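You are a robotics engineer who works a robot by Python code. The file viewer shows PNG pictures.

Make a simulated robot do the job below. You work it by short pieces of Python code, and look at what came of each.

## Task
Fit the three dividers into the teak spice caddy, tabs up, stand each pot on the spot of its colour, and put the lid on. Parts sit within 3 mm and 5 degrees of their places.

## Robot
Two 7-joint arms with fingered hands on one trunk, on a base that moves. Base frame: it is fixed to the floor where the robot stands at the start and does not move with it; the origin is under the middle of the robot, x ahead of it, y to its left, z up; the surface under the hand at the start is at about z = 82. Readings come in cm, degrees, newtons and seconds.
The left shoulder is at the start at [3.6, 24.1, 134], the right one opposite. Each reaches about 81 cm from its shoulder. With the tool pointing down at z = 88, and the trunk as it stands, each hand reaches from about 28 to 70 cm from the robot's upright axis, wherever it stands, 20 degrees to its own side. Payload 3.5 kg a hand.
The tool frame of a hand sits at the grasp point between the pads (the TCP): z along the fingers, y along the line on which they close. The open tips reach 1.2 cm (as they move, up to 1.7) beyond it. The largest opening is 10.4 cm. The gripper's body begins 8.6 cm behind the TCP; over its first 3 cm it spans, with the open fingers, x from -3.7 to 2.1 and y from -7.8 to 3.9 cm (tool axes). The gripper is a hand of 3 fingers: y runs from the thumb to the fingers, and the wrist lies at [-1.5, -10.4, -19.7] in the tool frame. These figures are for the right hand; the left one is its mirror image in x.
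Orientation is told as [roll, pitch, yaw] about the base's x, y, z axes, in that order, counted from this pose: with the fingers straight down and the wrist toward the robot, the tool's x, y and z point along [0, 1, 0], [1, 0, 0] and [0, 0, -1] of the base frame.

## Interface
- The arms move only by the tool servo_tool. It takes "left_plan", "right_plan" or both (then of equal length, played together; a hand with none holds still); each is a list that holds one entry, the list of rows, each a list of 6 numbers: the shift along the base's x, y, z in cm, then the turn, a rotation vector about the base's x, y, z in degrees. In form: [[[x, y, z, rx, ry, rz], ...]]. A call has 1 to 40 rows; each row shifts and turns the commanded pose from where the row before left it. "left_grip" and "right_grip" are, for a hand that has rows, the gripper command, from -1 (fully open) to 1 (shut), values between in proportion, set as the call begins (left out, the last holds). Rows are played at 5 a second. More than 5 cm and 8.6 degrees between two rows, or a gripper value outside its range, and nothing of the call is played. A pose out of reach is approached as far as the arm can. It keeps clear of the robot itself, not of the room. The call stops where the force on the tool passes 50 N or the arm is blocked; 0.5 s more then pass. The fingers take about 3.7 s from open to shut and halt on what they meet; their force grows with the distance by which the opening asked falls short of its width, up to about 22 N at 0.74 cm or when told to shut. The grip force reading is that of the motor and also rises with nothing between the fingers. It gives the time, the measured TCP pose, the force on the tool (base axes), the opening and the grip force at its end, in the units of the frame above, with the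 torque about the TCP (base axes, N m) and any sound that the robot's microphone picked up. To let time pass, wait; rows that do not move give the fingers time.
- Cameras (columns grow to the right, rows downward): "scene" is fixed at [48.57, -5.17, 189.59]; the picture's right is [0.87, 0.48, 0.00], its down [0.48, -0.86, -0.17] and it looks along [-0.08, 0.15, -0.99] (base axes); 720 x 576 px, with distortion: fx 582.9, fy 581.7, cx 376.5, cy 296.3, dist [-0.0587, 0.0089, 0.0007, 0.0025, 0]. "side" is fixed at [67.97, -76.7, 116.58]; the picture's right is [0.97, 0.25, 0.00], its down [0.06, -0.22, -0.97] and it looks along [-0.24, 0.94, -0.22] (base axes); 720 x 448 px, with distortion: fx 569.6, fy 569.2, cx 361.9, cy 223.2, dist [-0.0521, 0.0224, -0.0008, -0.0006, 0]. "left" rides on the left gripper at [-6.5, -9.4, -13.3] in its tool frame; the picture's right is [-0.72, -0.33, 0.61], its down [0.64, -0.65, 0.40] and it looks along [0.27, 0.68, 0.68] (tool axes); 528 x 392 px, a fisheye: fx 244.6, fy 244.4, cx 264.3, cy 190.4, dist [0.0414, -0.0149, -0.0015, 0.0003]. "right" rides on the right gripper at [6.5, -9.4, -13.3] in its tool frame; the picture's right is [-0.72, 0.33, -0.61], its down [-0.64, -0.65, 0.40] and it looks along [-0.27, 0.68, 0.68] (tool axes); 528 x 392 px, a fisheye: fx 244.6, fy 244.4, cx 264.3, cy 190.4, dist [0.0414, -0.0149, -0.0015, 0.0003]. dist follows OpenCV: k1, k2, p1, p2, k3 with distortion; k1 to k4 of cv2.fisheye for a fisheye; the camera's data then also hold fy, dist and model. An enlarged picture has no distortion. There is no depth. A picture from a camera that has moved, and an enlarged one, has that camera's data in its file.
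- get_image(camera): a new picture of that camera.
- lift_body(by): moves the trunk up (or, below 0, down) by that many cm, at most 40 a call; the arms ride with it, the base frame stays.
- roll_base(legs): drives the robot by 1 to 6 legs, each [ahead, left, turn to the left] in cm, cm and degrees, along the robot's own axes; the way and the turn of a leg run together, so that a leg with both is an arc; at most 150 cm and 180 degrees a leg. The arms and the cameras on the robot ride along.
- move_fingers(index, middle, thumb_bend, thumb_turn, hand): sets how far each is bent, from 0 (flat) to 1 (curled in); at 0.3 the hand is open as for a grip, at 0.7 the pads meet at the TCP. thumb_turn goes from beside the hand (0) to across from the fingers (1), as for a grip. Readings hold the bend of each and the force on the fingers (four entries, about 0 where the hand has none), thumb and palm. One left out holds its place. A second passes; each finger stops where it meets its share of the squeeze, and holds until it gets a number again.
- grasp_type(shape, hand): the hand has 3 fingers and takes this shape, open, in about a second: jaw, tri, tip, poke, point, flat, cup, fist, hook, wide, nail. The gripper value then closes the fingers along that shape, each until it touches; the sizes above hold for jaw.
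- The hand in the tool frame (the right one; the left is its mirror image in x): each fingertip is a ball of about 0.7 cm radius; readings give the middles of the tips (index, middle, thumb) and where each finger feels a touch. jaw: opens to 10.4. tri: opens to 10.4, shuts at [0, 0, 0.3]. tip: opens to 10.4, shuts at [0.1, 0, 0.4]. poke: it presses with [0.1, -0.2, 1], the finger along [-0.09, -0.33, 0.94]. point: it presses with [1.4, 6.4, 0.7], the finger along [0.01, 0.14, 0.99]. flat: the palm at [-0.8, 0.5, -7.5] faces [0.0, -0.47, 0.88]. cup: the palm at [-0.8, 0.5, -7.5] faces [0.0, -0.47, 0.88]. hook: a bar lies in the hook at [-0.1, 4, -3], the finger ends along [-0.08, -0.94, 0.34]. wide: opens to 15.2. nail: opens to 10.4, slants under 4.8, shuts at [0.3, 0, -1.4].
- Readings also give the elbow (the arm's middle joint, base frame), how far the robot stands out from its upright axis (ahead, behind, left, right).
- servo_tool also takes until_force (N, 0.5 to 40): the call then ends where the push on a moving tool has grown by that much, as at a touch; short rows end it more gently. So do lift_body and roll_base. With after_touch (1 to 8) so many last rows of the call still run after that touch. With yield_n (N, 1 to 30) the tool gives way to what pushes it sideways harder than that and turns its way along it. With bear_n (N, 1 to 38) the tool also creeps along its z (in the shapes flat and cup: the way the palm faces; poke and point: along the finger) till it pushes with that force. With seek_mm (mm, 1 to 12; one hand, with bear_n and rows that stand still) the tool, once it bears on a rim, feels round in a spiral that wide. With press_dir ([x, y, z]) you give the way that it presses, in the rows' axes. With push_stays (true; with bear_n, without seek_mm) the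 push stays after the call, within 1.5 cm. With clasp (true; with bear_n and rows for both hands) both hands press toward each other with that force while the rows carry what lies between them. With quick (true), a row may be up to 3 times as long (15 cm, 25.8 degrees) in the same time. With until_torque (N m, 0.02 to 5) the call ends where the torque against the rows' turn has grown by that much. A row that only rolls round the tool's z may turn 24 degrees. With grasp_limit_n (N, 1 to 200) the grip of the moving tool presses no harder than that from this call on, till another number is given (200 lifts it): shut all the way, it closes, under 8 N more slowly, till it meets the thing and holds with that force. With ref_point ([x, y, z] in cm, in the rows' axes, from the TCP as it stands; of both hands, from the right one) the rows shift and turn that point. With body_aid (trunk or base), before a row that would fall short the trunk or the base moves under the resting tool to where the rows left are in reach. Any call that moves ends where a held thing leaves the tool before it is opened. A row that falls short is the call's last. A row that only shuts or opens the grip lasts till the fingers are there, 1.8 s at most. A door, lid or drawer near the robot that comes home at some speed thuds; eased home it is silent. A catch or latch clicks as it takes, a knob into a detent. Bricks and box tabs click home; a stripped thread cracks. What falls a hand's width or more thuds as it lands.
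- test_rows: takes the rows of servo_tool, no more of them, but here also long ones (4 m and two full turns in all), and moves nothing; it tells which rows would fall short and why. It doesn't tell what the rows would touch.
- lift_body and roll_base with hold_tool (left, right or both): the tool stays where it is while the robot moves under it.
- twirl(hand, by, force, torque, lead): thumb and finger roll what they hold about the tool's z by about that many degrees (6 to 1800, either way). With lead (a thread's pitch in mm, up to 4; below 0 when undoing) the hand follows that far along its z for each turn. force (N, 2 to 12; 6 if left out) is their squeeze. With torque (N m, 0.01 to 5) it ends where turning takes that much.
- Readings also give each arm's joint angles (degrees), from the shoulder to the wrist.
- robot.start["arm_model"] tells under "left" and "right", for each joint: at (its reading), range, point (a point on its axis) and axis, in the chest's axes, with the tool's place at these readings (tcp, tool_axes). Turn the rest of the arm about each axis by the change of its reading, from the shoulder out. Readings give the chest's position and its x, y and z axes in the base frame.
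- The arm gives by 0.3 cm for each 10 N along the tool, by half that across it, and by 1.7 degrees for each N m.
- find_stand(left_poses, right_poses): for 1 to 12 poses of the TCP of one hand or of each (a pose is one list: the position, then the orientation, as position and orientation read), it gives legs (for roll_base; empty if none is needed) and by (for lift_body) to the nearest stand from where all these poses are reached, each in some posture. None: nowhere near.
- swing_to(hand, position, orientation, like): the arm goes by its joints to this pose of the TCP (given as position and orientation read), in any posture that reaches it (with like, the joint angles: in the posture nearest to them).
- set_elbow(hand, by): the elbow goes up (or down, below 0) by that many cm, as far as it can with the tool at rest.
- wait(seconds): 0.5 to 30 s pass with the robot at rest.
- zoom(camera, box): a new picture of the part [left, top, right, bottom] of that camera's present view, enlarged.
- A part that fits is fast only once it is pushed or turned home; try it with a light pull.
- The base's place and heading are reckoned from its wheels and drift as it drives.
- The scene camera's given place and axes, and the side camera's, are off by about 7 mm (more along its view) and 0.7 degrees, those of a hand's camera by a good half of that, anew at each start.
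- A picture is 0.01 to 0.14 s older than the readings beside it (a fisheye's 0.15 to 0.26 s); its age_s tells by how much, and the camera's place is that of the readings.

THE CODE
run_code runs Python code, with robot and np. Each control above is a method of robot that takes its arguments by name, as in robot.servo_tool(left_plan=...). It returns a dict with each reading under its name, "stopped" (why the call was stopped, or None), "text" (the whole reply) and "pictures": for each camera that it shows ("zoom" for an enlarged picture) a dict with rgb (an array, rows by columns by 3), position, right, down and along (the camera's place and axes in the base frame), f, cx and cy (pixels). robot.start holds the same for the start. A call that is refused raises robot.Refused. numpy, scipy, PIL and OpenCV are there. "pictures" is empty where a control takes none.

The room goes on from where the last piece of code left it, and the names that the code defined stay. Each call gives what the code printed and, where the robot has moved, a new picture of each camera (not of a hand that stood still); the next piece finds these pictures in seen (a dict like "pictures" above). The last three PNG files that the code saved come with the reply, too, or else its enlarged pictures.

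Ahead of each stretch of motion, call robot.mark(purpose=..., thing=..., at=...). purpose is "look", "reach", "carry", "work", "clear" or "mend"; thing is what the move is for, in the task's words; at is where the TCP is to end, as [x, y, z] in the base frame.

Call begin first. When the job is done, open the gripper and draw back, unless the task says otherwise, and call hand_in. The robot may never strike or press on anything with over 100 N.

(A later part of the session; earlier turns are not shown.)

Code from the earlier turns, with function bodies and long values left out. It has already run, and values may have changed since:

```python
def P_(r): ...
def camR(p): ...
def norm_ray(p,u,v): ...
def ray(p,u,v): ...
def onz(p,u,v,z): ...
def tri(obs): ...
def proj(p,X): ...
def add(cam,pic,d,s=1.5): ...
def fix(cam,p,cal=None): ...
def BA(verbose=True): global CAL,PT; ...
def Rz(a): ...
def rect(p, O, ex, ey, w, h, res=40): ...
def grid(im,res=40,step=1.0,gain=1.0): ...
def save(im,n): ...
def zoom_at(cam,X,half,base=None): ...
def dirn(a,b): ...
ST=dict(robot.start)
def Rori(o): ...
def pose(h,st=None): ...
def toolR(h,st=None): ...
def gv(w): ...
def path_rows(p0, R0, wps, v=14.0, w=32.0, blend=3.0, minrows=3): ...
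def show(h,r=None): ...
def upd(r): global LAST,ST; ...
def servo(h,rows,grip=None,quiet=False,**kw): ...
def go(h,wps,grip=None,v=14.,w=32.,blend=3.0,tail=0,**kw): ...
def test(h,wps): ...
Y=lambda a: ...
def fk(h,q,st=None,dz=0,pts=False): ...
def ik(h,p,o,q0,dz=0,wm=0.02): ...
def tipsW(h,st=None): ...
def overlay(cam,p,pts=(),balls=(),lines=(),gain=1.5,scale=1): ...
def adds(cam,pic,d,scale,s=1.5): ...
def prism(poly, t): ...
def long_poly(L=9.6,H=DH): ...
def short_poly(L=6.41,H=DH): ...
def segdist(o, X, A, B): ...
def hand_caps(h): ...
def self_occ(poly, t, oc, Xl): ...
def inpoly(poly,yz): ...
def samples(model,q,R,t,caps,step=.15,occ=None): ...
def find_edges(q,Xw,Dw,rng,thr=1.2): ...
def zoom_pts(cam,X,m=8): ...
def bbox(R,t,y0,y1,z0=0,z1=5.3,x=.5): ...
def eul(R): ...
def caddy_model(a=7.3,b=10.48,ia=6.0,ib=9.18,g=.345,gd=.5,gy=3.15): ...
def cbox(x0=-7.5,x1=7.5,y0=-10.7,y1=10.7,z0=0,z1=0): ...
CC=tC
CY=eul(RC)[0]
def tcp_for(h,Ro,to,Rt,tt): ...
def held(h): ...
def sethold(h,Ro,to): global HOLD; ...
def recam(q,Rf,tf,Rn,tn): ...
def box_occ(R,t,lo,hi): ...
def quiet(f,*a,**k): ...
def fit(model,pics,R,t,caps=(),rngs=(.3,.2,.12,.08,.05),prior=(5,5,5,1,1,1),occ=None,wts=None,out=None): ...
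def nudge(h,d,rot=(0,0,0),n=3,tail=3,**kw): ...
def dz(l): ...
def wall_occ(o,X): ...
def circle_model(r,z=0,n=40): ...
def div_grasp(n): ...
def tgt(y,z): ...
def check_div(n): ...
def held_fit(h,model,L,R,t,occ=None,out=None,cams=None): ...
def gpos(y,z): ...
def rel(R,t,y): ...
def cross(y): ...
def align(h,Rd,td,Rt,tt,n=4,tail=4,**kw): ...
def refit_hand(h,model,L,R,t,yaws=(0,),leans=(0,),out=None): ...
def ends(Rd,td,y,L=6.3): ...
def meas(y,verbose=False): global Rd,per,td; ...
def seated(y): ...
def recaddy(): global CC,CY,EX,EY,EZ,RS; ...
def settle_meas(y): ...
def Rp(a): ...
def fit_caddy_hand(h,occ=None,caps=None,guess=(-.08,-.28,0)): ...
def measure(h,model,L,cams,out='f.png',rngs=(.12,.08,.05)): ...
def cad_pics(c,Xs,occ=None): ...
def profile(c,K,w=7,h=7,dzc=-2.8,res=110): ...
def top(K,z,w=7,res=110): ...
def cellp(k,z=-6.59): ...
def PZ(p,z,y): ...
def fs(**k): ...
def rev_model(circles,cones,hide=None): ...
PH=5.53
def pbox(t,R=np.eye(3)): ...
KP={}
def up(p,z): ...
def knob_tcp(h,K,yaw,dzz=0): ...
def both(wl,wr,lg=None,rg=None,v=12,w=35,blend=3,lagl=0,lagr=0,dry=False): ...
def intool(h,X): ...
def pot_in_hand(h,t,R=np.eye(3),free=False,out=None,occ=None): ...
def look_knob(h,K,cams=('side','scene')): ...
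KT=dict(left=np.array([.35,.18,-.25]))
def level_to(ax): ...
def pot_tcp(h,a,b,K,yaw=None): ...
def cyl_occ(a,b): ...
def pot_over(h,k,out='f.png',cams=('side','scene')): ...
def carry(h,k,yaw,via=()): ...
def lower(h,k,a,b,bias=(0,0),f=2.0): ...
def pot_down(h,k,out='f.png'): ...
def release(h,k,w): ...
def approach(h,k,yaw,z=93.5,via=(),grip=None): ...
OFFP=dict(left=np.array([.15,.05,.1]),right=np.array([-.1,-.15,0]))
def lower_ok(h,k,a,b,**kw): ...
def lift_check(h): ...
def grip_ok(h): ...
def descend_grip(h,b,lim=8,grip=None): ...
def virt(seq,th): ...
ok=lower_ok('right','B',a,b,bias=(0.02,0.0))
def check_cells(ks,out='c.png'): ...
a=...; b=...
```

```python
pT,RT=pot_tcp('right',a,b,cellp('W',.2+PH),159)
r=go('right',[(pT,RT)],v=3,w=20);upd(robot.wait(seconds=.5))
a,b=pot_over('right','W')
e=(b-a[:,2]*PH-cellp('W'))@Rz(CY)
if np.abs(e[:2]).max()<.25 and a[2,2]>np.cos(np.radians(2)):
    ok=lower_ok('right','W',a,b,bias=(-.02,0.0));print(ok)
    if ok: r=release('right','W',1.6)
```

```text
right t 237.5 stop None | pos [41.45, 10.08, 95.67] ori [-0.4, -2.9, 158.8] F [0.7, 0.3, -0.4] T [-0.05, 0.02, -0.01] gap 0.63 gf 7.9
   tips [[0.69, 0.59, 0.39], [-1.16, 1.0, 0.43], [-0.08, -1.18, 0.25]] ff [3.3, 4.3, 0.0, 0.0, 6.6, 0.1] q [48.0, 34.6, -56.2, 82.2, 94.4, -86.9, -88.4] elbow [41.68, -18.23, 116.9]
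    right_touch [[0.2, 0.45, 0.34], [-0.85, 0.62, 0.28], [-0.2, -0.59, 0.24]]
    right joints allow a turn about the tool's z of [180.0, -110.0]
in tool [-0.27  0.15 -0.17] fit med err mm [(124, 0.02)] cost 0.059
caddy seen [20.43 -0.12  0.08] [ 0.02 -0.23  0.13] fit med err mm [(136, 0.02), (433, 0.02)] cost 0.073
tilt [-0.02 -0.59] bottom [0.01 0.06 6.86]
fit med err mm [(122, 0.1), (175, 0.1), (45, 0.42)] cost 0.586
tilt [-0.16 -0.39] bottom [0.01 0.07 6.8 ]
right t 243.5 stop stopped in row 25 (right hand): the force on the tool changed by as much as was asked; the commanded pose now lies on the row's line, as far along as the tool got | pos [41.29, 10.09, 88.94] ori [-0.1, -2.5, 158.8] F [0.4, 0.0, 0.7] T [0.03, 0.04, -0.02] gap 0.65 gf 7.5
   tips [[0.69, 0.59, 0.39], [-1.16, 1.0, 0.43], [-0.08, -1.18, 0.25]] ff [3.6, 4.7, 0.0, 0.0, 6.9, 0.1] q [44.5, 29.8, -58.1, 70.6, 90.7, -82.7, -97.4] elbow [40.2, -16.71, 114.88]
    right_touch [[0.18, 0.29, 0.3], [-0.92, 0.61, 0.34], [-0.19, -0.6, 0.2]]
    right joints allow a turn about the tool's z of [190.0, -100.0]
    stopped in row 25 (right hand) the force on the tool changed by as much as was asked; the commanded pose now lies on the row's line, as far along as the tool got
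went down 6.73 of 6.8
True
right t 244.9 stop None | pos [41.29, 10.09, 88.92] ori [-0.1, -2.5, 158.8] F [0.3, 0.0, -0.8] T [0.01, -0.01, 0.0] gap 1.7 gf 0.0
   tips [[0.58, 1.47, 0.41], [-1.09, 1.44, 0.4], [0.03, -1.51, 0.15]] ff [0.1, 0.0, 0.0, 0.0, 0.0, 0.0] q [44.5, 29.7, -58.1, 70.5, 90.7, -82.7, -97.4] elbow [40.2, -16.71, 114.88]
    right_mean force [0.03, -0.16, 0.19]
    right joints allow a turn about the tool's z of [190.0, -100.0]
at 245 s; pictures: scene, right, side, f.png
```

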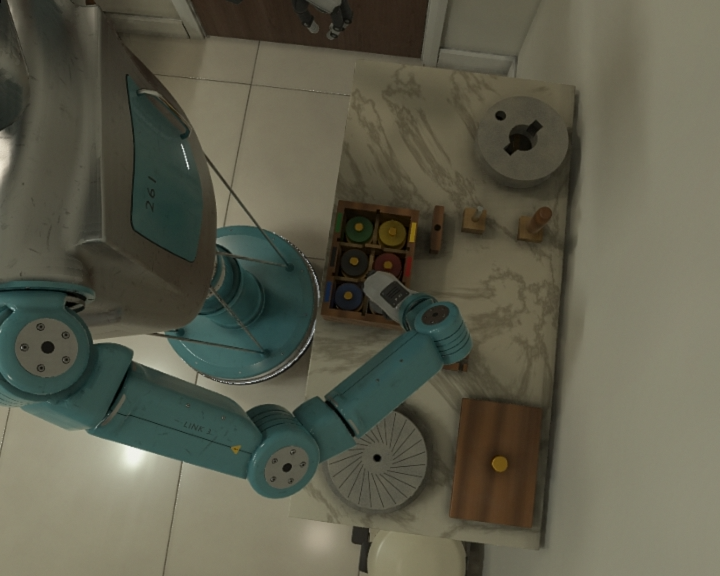

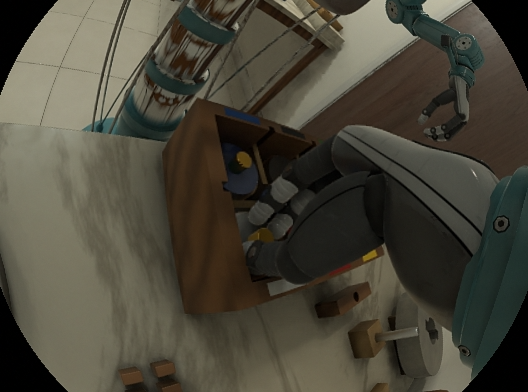

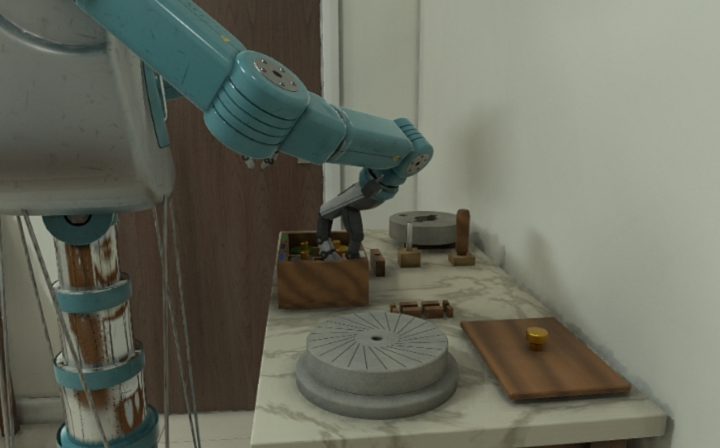

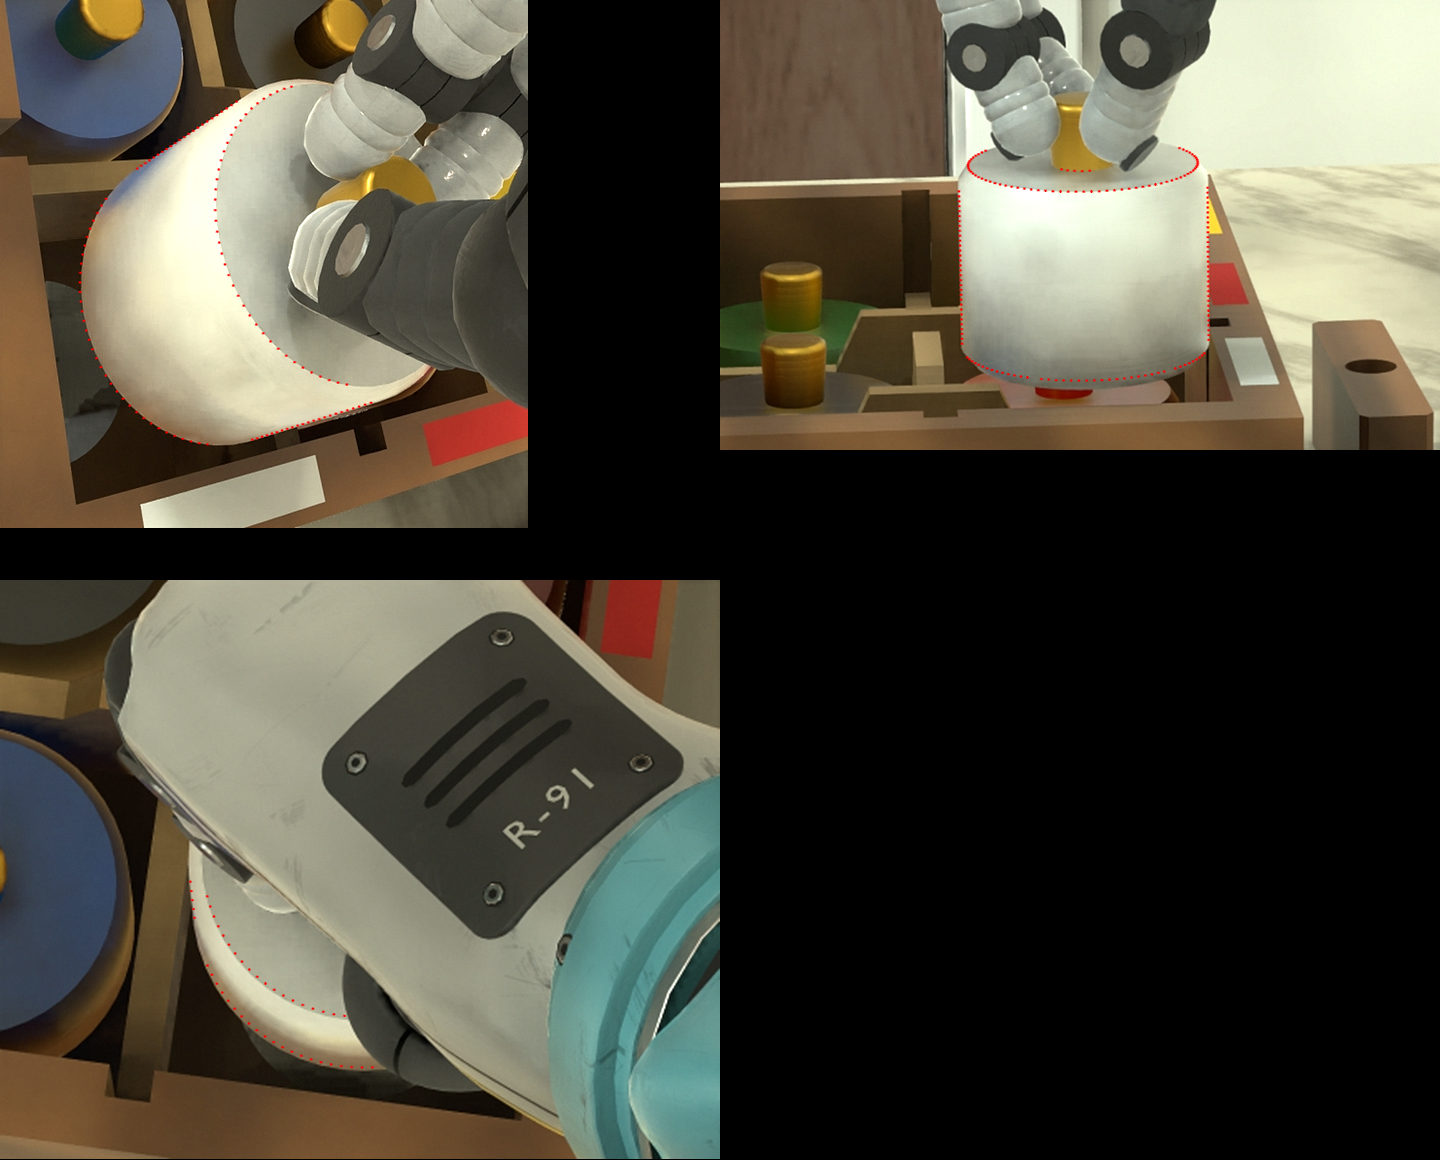

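```python
import inspect
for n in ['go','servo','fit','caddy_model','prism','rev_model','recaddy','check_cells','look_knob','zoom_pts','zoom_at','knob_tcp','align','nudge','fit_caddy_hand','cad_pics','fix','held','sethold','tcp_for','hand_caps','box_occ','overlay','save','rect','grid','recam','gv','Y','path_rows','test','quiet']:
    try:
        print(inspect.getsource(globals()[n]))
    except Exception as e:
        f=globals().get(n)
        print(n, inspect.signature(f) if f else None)
print(PT)
```

```text
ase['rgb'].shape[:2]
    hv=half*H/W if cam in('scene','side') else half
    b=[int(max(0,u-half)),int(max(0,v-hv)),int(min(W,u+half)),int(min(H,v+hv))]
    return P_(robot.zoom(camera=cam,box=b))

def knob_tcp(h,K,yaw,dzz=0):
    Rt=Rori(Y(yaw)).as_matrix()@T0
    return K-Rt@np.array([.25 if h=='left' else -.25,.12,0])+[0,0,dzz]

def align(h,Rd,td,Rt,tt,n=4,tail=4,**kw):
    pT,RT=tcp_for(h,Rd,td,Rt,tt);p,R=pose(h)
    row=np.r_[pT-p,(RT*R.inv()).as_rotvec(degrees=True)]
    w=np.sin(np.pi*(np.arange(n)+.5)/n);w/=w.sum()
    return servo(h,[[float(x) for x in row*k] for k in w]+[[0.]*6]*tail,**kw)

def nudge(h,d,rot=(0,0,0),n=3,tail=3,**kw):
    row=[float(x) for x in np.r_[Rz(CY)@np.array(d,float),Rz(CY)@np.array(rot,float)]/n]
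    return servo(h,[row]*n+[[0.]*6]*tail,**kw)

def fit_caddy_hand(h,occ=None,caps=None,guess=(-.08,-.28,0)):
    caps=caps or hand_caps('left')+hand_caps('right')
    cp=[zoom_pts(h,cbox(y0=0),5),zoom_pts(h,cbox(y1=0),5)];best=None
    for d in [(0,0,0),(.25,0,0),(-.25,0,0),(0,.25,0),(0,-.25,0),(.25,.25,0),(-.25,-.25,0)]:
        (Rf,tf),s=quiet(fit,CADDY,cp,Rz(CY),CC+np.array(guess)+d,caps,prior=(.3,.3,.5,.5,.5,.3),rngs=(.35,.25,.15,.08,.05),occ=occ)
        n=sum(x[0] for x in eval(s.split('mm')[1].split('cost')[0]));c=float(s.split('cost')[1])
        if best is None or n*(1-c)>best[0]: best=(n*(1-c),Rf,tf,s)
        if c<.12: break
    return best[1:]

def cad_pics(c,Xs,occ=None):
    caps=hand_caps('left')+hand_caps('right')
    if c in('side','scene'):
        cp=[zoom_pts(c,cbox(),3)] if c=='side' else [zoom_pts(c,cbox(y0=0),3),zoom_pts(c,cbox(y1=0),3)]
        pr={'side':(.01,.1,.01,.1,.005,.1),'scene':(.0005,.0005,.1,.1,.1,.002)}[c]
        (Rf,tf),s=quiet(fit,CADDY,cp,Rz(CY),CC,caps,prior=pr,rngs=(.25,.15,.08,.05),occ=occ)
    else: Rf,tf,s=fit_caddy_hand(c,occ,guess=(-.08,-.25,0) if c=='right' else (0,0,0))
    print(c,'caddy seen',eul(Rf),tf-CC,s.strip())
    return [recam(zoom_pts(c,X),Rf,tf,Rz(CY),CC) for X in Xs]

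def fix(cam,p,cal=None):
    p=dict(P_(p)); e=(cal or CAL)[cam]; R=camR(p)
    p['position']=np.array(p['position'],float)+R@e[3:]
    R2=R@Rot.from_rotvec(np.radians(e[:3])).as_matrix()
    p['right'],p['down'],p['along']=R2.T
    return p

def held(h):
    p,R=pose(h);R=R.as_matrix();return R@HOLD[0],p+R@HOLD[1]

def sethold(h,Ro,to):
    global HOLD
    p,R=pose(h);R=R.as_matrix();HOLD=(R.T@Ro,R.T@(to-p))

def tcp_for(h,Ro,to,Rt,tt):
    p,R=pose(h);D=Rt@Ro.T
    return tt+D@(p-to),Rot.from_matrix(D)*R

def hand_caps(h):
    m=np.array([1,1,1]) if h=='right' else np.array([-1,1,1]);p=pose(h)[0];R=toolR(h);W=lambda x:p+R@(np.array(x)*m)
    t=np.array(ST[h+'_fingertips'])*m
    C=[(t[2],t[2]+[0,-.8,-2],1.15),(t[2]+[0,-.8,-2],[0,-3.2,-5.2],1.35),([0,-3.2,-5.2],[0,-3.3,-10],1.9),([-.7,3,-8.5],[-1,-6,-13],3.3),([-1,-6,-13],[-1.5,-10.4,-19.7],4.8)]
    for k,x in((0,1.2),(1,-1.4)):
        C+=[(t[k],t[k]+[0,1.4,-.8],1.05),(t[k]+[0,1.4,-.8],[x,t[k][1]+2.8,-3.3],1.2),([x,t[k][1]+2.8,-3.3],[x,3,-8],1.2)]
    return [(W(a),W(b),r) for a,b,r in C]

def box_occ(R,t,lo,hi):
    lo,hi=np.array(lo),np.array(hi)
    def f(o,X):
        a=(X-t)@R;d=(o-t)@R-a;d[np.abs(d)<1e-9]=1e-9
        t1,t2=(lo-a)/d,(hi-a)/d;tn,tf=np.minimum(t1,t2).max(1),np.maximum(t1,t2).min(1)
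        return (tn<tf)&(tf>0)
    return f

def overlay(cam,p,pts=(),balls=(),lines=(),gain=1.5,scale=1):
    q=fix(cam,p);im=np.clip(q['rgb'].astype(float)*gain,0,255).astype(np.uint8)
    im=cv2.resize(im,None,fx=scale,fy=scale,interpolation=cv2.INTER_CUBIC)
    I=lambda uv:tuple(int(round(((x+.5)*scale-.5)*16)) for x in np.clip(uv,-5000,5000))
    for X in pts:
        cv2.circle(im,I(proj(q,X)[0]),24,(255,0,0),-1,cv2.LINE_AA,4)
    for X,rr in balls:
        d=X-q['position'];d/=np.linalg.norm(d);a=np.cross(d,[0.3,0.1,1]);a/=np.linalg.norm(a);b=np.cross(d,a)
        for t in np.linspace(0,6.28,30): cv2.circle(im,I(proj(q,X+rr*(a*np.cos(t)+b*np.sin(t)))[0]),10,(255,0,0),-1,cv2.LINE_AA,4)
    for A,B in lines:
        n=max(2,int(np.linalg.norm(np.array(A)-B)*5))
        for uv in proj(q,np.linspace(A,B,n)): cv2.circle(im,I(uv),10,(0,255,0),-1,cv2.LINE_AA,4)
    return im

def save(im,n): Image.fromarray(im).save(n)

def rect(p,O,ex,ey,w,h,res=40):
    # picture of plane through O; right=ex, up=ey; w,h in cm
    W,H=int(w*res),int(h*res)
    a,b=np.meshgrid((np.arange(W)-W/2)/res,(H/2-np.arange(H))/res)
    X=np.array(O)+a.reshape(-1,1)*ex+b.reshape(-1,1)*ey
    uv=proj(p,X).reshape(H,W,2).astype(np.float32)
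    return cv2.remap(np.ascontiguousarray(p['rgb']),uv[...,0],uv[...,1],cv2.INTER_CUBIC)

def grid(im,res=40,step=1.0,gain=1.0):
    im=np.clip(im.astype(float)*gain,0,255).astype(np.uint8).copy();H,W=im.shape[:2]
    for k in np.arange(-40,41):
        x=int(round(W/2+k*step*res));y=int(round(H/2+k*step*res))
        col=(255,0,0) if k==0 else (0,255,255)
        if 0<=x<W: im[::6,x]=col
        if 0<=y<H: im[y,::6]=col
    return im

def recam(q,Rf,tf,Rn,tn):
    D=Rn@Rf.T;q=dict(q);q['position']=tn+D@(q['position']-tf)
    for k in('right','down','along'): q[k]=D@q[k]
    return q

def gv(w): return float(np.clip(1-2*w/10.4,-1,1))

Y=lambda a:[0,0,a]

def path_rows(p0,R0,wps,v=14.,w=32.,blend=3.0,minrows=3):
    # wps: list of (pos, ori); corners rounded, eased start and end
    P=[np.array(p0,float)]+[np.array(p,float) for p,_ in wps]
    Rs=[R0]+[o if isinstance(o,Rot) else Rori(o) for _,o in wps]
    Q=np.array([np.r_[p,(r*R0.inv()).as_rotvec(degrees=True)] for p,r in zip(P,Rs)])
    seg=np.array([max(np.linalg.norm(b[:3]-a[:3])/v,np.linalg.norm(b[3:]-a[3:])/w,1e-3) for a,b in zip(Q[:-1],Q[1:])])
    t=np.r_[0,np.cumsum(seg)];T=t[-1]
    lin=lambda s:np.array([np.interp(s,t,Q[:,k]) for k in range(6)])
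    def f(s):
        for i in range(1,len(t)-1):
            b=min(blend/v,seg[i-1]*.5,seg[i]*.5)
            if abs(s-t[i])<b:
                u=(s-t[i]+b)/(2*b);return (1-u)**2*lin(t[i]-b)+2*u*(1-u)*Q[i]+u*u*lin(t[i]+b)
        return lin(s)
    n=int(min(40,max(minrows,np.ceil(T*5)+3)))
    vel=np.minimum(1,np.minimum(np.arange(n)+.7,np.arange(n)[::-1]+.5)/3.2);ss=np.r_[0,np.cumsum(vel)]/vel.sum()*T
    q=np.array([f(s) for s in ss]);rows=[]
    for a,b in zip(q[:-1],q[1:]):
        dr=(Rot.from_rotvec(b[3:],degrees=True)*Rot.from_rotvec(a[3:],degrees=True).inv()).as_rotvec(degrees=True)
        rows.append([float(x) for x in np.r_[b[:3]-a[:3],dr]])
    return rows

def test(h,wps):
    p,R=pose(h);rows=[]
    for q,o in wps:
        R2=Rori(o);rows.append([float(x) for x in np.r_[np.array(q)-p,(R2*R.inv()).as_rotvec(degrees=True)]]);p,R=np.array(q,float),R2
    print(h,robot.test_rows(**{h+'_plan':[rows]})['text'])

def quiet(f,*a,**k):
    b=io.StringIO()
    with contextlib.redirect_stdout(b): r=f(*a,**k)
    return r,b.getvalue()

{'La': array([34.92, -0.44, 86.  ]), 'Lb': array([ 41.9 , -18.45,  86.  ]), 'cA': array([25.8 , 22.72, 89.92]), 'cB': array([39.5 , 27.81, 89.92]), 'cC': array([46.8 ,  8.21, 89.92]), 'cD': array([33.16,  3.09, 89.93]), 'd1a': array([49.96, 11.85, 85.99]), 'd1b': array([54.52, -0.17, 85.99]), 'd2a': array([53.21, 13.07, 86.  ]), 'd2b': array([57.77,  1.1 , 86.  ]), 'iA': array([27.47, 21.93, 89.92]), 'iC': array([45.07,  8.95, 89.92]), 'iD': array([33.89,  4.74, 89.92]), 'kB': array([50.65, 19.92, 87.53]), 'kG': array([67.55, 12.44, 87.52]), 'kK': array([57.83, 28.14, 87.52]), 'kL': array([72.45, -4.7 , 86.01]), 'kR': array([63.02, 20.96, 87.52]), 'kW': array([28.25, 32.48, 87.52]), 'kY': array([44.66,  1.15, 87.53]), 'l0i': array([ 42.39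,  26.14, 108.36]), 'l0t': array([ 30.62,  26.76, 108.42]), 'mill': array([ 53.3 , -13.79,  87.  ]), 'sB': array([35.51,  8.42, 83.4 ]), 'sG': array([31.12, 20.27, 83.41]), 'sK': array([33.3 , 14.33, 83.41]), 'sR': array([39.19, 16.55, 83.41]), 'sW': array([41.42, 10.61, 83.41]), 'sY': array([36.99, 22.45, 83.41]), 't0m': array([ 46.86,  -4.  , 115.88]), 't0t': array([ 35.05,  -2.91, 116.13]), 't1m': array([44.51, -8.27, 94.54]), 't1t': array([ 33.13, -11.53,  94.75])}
at 245 s; pictures: none, as the robot has not moved
```

```python
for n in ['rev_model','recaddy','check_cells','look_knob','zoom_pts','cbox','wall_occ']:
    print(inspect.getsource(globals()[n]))
for c in ['scene','side','right']:
    save(P_(robot.get_image(camera=c))['rgb'],f'now_{c}.png')
```

```text
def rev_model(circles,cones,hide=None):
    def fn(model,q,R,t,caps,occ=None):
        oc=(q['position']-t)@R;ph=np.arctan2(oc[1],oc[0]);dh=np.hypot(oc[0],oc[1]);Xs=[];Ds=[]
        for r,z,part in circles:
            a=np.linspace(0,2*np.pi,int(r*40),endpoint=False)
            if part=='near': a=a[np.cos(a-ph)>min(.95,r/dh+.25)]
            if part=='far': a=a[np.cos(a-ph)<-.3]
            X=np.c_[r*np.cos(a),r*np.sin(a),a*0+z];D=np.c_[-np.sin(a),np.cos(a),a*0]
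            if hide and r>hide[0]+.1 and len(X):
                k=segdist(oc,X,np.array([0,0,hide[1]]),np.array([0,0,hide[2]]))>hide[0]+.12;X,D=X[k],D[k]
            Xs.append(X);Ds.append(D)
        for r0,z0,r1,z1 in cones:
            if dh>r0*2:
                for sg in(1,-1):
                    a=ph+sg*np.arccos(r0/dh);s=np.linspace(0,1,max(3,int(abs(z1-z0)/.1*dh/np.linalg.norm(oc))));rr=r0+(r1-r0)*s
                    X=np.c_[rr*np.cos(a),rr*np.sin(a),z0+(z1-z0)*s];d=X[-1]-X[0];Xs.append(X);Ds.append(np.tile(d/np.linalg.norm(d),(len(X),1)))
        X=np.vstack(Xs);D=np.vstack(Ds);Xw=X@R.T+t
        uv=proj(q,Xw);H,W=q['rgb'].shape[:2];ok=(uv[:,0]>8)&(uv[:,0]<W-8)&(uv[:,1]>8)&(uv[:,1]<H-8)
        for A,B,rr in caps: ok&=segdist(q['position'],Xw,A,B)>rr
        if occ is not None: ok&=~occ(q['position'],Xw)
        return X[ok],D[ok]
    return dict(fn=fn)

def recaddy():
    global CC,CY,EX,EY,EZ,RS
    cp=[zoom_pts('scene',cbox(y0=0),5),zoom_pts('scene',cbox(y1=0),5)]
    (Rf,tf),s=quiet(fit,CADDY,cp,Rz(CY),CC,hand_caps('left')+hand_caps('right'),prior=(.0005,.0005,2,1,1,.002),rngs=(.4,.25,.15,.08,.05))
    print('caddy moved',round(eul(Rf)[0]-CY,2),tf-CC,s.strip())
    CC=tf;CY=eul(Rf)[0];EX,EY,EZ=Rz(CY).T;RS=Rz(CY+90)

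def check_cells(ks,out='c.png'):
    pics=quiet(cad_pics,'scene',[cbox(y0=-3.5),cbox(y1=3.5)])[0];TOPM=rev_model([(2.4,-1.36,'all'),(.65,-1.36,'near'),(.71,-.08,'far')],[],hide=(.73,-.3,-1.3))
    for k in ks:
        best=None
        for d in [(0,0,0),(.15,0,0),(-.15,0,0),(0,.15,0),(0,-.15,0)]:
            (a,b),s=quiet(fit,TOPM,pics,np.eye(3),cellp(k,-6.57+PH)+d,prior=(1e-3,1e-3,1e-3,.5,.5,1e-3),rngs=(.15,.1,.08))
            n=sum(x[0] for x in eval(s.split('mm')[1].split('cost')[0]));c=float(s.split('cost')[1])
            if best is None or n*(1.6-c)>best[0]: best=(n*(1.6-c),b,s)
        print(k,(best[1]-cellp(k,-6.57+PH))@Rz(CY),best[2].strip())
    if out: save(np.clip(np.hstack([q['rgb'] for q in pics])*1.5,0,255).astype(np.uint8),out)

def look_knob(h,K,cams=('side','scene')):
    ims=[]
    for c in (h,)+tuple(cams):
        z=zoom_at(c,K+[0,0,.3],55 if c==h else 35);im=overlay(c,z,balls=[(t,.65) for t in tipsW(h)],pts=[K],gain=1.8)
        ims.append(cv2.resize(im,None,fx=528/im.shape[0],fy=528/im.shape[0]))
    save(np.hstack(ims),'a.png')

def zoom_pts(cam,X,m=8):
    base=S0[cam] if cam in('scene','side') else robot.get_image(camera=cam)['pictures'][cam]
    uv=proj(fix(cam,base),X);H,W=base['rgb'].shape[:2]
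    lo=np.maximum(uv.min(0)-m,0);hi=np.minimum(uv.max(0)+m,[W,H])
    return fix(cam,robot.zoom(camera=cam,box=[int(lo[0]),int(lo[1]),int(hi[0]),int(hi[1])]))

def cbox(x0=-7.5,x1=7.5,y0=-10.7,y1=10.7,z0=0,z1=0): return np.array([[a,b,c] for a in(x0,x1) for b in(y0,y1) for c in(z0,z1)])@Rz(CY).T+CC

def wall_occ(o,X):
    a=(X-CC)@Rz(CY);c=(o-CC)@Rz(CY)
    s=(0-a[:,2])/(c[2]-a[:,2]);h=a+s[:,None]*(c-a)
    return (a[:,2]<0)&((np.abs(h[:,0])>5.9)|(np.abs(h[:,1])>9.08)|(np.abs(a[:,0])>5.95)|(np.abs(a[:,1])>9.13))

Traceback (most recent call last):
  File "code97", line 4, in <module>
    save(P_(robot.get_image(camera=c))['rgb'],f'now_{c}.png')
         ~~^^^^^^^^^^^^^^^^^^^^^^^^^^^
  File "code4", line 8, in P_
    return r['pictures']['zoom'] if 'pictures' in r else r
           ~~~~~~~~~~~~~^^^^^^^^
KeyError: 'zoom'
at 245 s; pictures: none, as the robot has not moved
```

```python
save(robot.get_image(camera='scene')['pictures']['scene']['rgb'],'now_scene.png')
KL=PT['kL'].copy()
def lbox(C,yaw,a=7.6,b=10.8,z0=-4.2,z1=0.2): return np.array([[x,y,z] for x in(-a,a) for y in(-b,b) for z in(z0,z1)])@Rz(yaw).T+C
zs=zoom_pts('scene',lbox(KL,21),10); zd=zoom_pts('side',lbox(KL,21),10)
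save(np.clip(zs['rgb']*1.4,0,255).astype(np.uint8),'a.png');save(np.clip(zd['rgb']*1.6,0,255).astype(np.uint8),'b.png')
```

```text
at 245 s; pictures: now_scene.png, a.png, b.png
```

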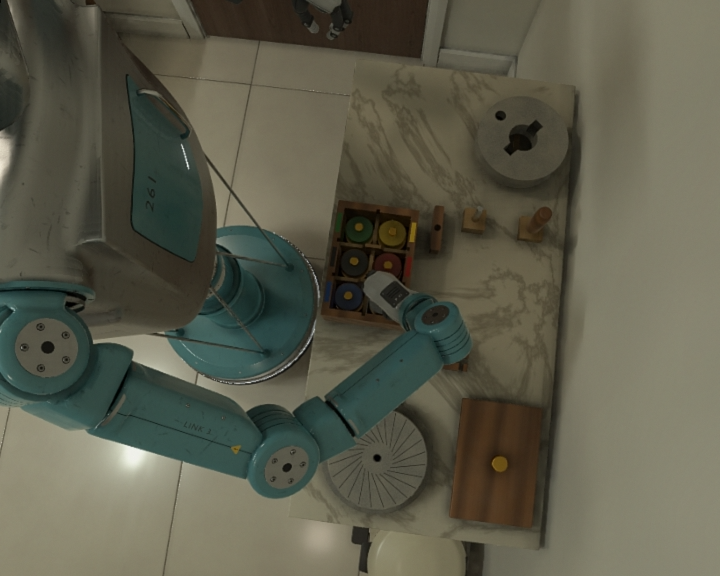

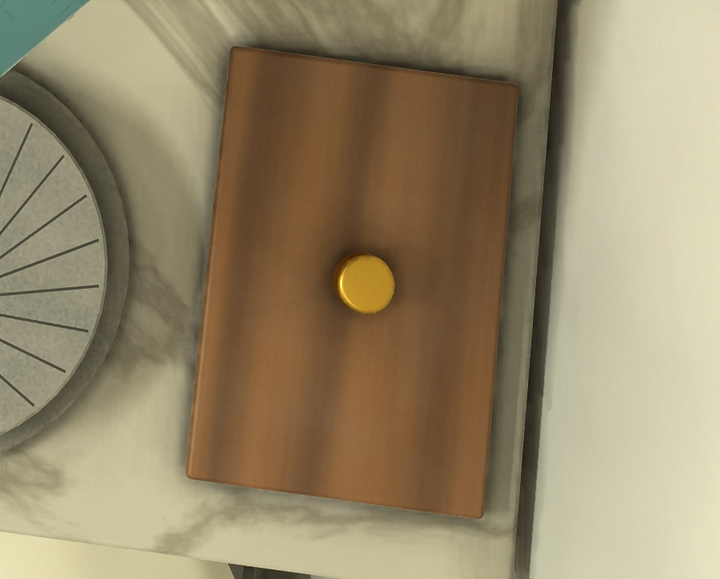

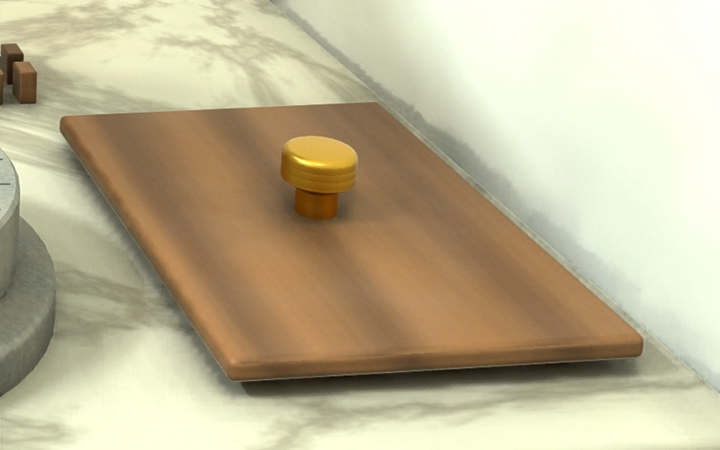

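```python
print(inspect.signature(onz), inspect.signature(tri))
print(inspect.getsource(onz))
def box_model(a,b,T,top_only=False):
    E=[];P=[(a,b),(-a,b),(-a,-b),(a,-b)];N=[(0,1,0),(-1,0,0),(0,-1,0),(1,0,0)];u=np.array([0,0,1.])
    for i in range(4):
        A,B=np.array(P[i]),np.array(P[(i+1)%4]);d=(B-A)/np.linalg.norm(B-A);A=A+.4*d;B=B-.4*d;n=np.array(N[i],float)
        E.append((np.r_[A,0],np.r_[B,0],u,n))
        E.append((np.r_[A,-T],np.r_[B,-T],-u,n))
    return E
def lid_model(a=7.3,b=10.48,T=.8,r=.15,step=.2):
    # silhouette only, rounded edges
    def fn(model,q,R,t,caps,occ=None):
        oc=(q['position']-t)@R;Xs=[];Ds=[]
        for A,B,n1,n2 in box_model(a,b,T):
            L=np.linalg.norm(B-A);d=(B-A)/L;c0=A-r*(n1+n2);v=oc-c0;v-=d*(v@d);v/=np.linalg.norm(v);c1,c2=v@n1,v@n2
            if c1*c2>=0: continue
            m=n1*abs(c2)+n2*abs(c1);s=np.linspace(0,L,int(L/step))
            Xs.append(c0+r*m+s[:,None]*d);Ds.append(np.tile(d,(len(s),1)))
        X=np.vstack(Xs);D=np.vstack(Ds);Xw=X@R.T+t
        uv=proj(q,Xw);H,W=q['rgb'].shape[:2];ok=(uv[:,0]>8)&(uv[:,0]<W-8)&(uv[:,1]>8)&(uv[:,1]<H-8)
        for A,B,rr in caps: ok&=segdist(q['position'],Xw,A,B)>rr
        if occ is not None: ok&=~occ(q['position'],Xw)
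        return X[ok],D[ok]
    return dict(fn=fn)
for uv in [(231,46),(518,84),(483,518),(186,477)]: print(onz(zs,uv,83.4))
```

```text
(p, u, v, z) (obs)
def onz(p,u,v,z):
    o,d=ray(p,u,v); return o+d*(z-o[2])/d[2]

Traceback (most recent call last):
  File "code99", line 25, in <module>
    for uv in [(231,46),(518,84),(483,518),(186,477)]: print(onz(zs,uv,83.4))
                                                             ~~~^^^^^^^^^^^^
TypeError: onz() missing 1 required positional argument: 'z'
at 245 s; pictures: none, as the robot has not moved
```

```python
Cn=np.array([onz(zs,*uv,83.4) for uv in [(231,46),(518,84),(483,518),(186,477)]]);print(Cn,Cn.mean(0))
d=(Cn[0]-Cn[3]+Cn[1]-Cn[2])/2;LY=np.degrees(np.arctan2(d[1],d[0]))-90;print(LY,np.linalg.norm(d),np.linalg.norm((Cn[1]-Cn[0]+Cn[2]-Cn[3])/2))
for T in(.6,.7,.8,.9,1.0):
  for a,b in [(7.3,10.48)]:
    (R_,t_),s=quiet(fit,lid_model(a,b,T),[zs,zd],Rz(LY),KL+[0,0,-2.6],(),prior=(.001,.001,3,1,1,1),out='a.png' if T==.8 else None)
    print(T,a,b,eul(R_),t_,s.strip())
z2=zoom_pts('side',np.array([[-8,-11,-4.2],[-3,-11,-2.2],[-8,-7,-2.2]])@Rz(LY).T+KL,3)
save(np.clip(255*(z2['rgb']/255.)**.6*1.3,0,255).astype(np.uint8),'b.png')
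```

```text
[[ 61.92   2.45  83.4 ]
 [ 75.45   7.62  83.4 ]
 [ 82.87 -11.86  83.4 ]
 [ 69.34 -17.02  83.4 ]] [72.39 -4.7  83.4 ]
20.86026367974594 20.84004610724156 14.480716686940452
0.6 7.3 10.48 [20.87  0.    0.  ] [72.41 -4.7  83.4 ] fit med err mm [(322, 0.19), (335, 0.09)] cost 0.636
0.7 7.3 10.48 [20.88  0.    0.  ] [72.42 -4.7  83.4 ] fit med err mm [(323, 0.23), (336, 0.13)] cost 0.99
0.8 7.3 10.48 [20.77  0.    0.  ] [72.46 -4.68 83.41] fit med err mm [(324, 0.17), (336, 0.14)] cost 1.017
0.9 7.3 10.48 [20.86  0.   -0.  ] [72.39 -4.71 83.42] fit med err mm [(315, 0.18), (222, 0.05)] cost 0.986
1.0 7.3 10.48 [20.84  0.   -0.  ] [72.39 -4.71 83.42] fit med err mm [(298, 0.16), (261, 0.07)] cost 0.872
at 245 s; pictures: a.png, b.png
```

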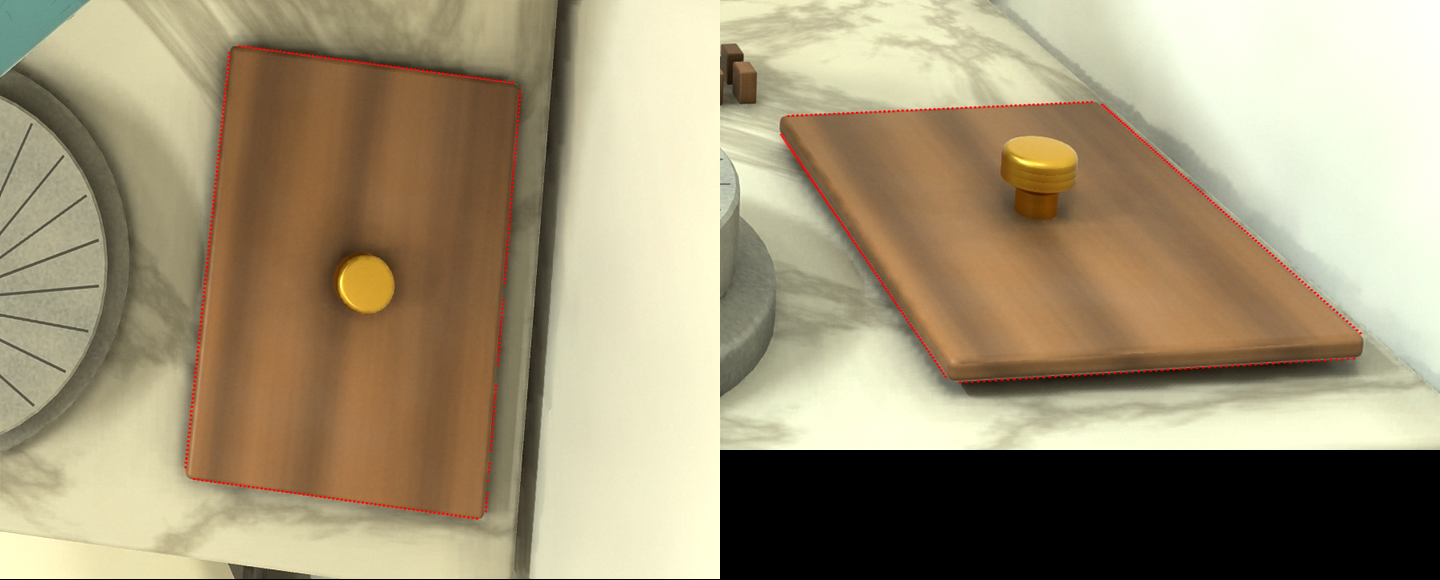

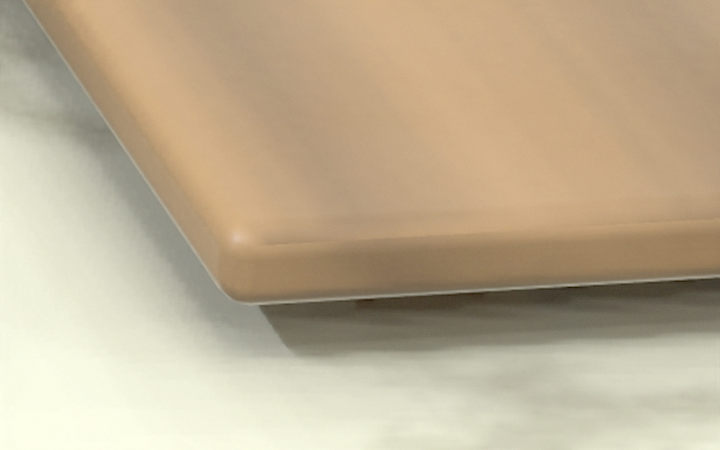

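```python
LID=lid_model(7.3,10.48,.8,.3)
(RL,tL),s=quiet(fit,LID,[zs,zd],Rz(LY),KL+[0,0,-2.6],(),prior=(.001,.001,3,1,1,1));print(eul(RL),tL,s)
p,R=pose('right');show('right')
print({k:v for k,v in ST.items() if k.startswith('right') })
LYAW=32
T=knob_tcp('right',KL,LYAW,0)
test('right',[(up(p,93),Y(158.8)),((up(p,96)+up(T,96))/2,Y(95)),(up(T,92),Y(LYAW)),(T,Y(LYAW)),(up(T,97),Y(LYAW)),(up(CC,97),Y(LYAW)),(up(CC,93),Y(LYAW))])
```

```text
[20.85  0.    0.  ] [72.43 -4.7  83.47] fit med err mm [(323, 0.2), (320, 0.09)] cost 0.623

right t 244.9 stop None | pos [41.29, 10.09, 88.92] ori [-0.1, -2.5, 158.8] F [0.3, 0.0, -0.8] T [0.01, -0.01, 0.0] gap 1.7 gf 0.0
   tips [[0.58, 1.47, 0.41], [-1.09, 1.44, 0.4], [0.03, -1.51, 0.15]] ff [0.1, 0.0, 0.0, 0.0, 0.0, 0.0] q [44.5, 29.7, -58.1, 70.5, 90.7, -82.7, -97.4] elbow [40.2, -16.71, 114.88]
    right_mean force [0.03, -0.16, 0.19]
    right joints allow a turn about the tool's z of [190.0, -100.0]
{'right_position': [41.29, 10.09, 88.92], 'right_orientation': [-0.1, -2.5, 158.8], 'right_wrist_force': [0.3, 0.0, -0.8], 'right_wrist_torque': [0.01, -0.01, 0.0], 'right_finger_gap': 1.7, 'right_finger_force': 0.0, 'right_shape': 'jaw', 'right_bend': [0.64, 0.64, 0.63, 1.0], 'right_finger forces': [0.1, 0.0, 0.0, 0.0, 0.0, 0.0], 'right_fingertips': [[0.58, 1.47, 0.41], [-1.09, 1.44, 0.4], [0.03, -1.51, 0.15]], 'right_joint angles': [44.5, 29.7, -58.1, 70.5, 90.7, -82.7, -97.4], 'right_elbow': [40.2, -16.71, 114.88], 'right_mean force': [0.03, -0.16, 0.19], "right joints allow a turn about the tool's z of": [190.0, -100.0]}
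right every row is in reach
right fingertips at the last pose, as now bent (base frame): [[37.3, 16.8, 92.5], [38.2, 15.3, 92.5], [35.1, 14.7, 92.7]]
at 245 s; pictures: scene, side
```

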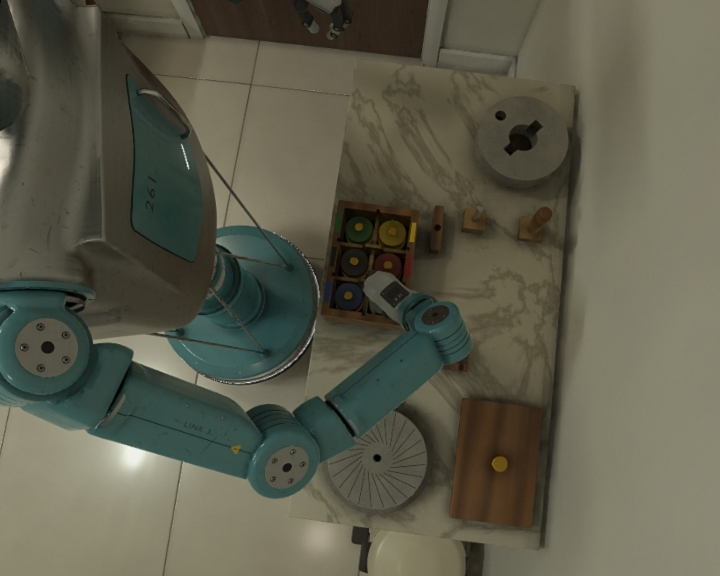

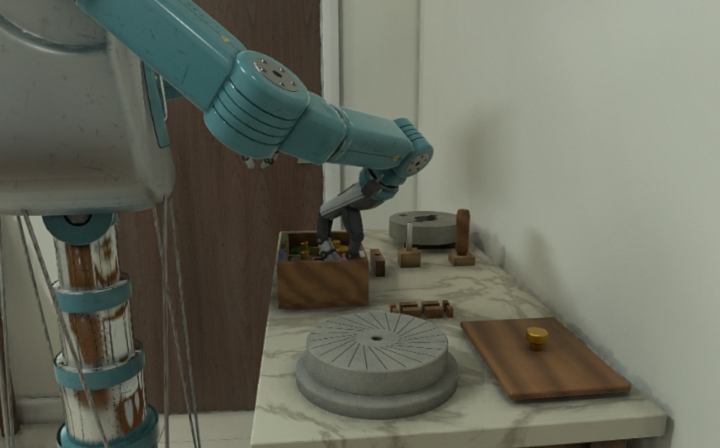

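```python
p,R=pose('right')
robot.mark(purpose='clear',thing='white pot',at=[float(x) for x in up(p,92.8)])
servo('right',dz([.15,.3,.45,.6,.8,.9,.7]))
z=zoom_pts('right',cbox(x0=-1,y1=-1,z0=-3),5)
save(np.clip(z['rgb']*1.6,0,255).astype(np.uint8),'a.png')
```

```text
right t 246.8 stop None | pos [41.4, 10.19, 92.86] ori [-0.1, -2.5, 158.7] F [0.8, -0.6, -0.2] T [0.01, 0.0, 0.01] gap 1.73 gf 0.0
   tips [[0.58, 1.47, 0.41], [-1.09, 1.44, 0.4], [0.04, -1.57, 0.26]] ff [0.0, 0.0, 0.1, 0.1, 0.0, 0.0] q [46.2, 32.4, -56.5, 77.6, 91.9, -85.5, -91.8] elbow [41.0, -17.86, 115.78]
    right joints allow a turn about the tool's z of [190.0, -110.0]
at 247 s; pictures: scene, right, side, a.png
```

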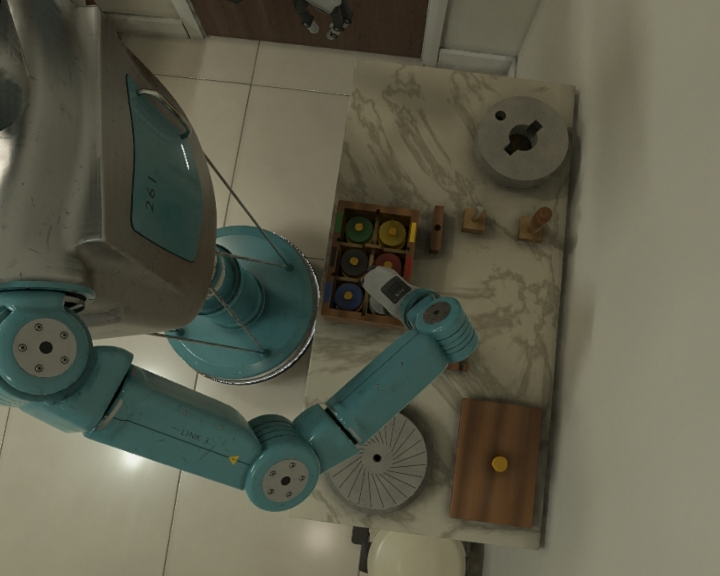

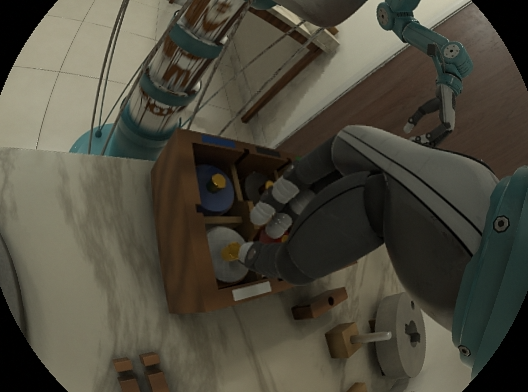

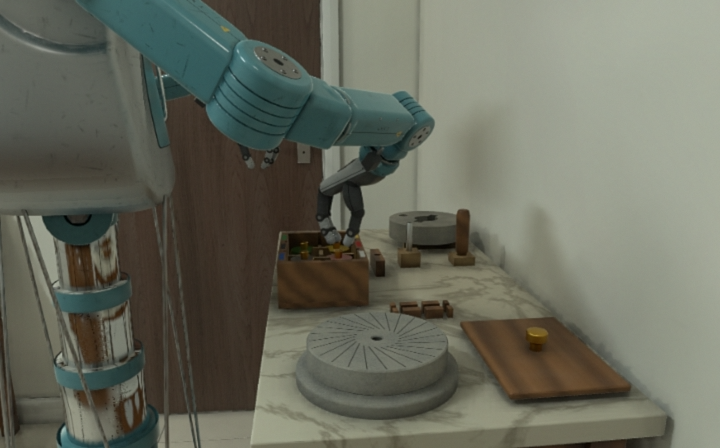

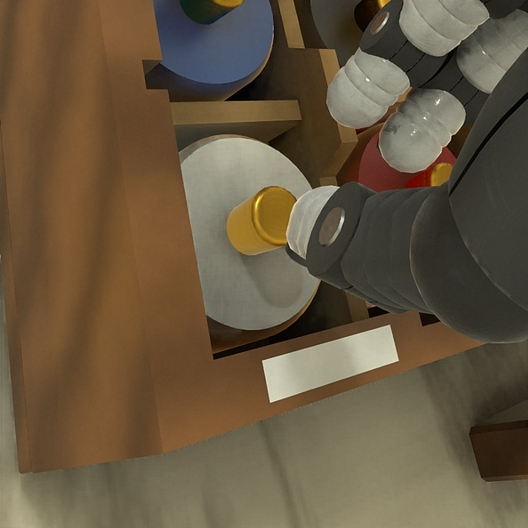

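```python
p,R=pose('right')
T=knob_tcp('right',KL,LYAW,0)
robot.mark(purpose='reach',thing='lid',at=[float(x) for x in T])
go('right',[(up(p*.7+T*.3,96),Y(122)),(up(p*.06+T*.94,93),Y(LYAW+5)),(up(T,88.3),Y(LYAW))],grip=gv(4.8),w=36,tail=2)
recaddy();check_cells('KRYGBW')
look_knob('right',KL)
```

```text
right t 251.6 stop None | pos [72.27, -4.61, 88.18] ori [0.0, -0.2, 32.3] F [0.1, -0.3, -0.5] T [-0.01, 0.02, -0.02] gap 4.75 gf 0.2
   tips [[0.64, 3.08, 0.37], [-1.15, 3.15, 0.38], [0.03, -3.24, 0.31]] ff [0.0, 0.1, 0.1, 0.0, 0.1, 0.0] q [39.5, 43.1, -40.3, 53.4, 55.3, -37.5, 2.1] elbow [40.89, -24.33, 116.83]
    right_mean force [0.16, -0.16, -0.01]
    right joints allow a turn about the tool's z of [80.0, 0.0]
caddy moved -0.01 [0.   0.01 0.  ] fit med err mm [(497, 0.07), (500, 0.05)] cost 0.445
K [ 0.14 -0.01  0.  ] fit med err mm [(118, 0.07), (117, 0.06)] cost 0.599
R [-0.12  0.05 -0.  ] fit med err mm [(118, 0.03), (118, 0.04)] cost 0.15
Y [-0.13  0.09  0.  ] fit med err mm [(118, 0.02), (65, 0.01)] cost 0.149
G [ 0.1   0.03 -0.  ] fit med err mm [(118, 0.02), (54, 0.02)] cost 0.091
B [ 0.01 -0.05 -0.  ] fit med err mm [(45, 0.01), (116, 0.01)] cost 0.171
W [0.04 0.1  0.  ] fit med err mm [(28, 0.01), (118, 0.03)] cost 0.114
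at 252 s; pictures: scene, right, side, c.png
```

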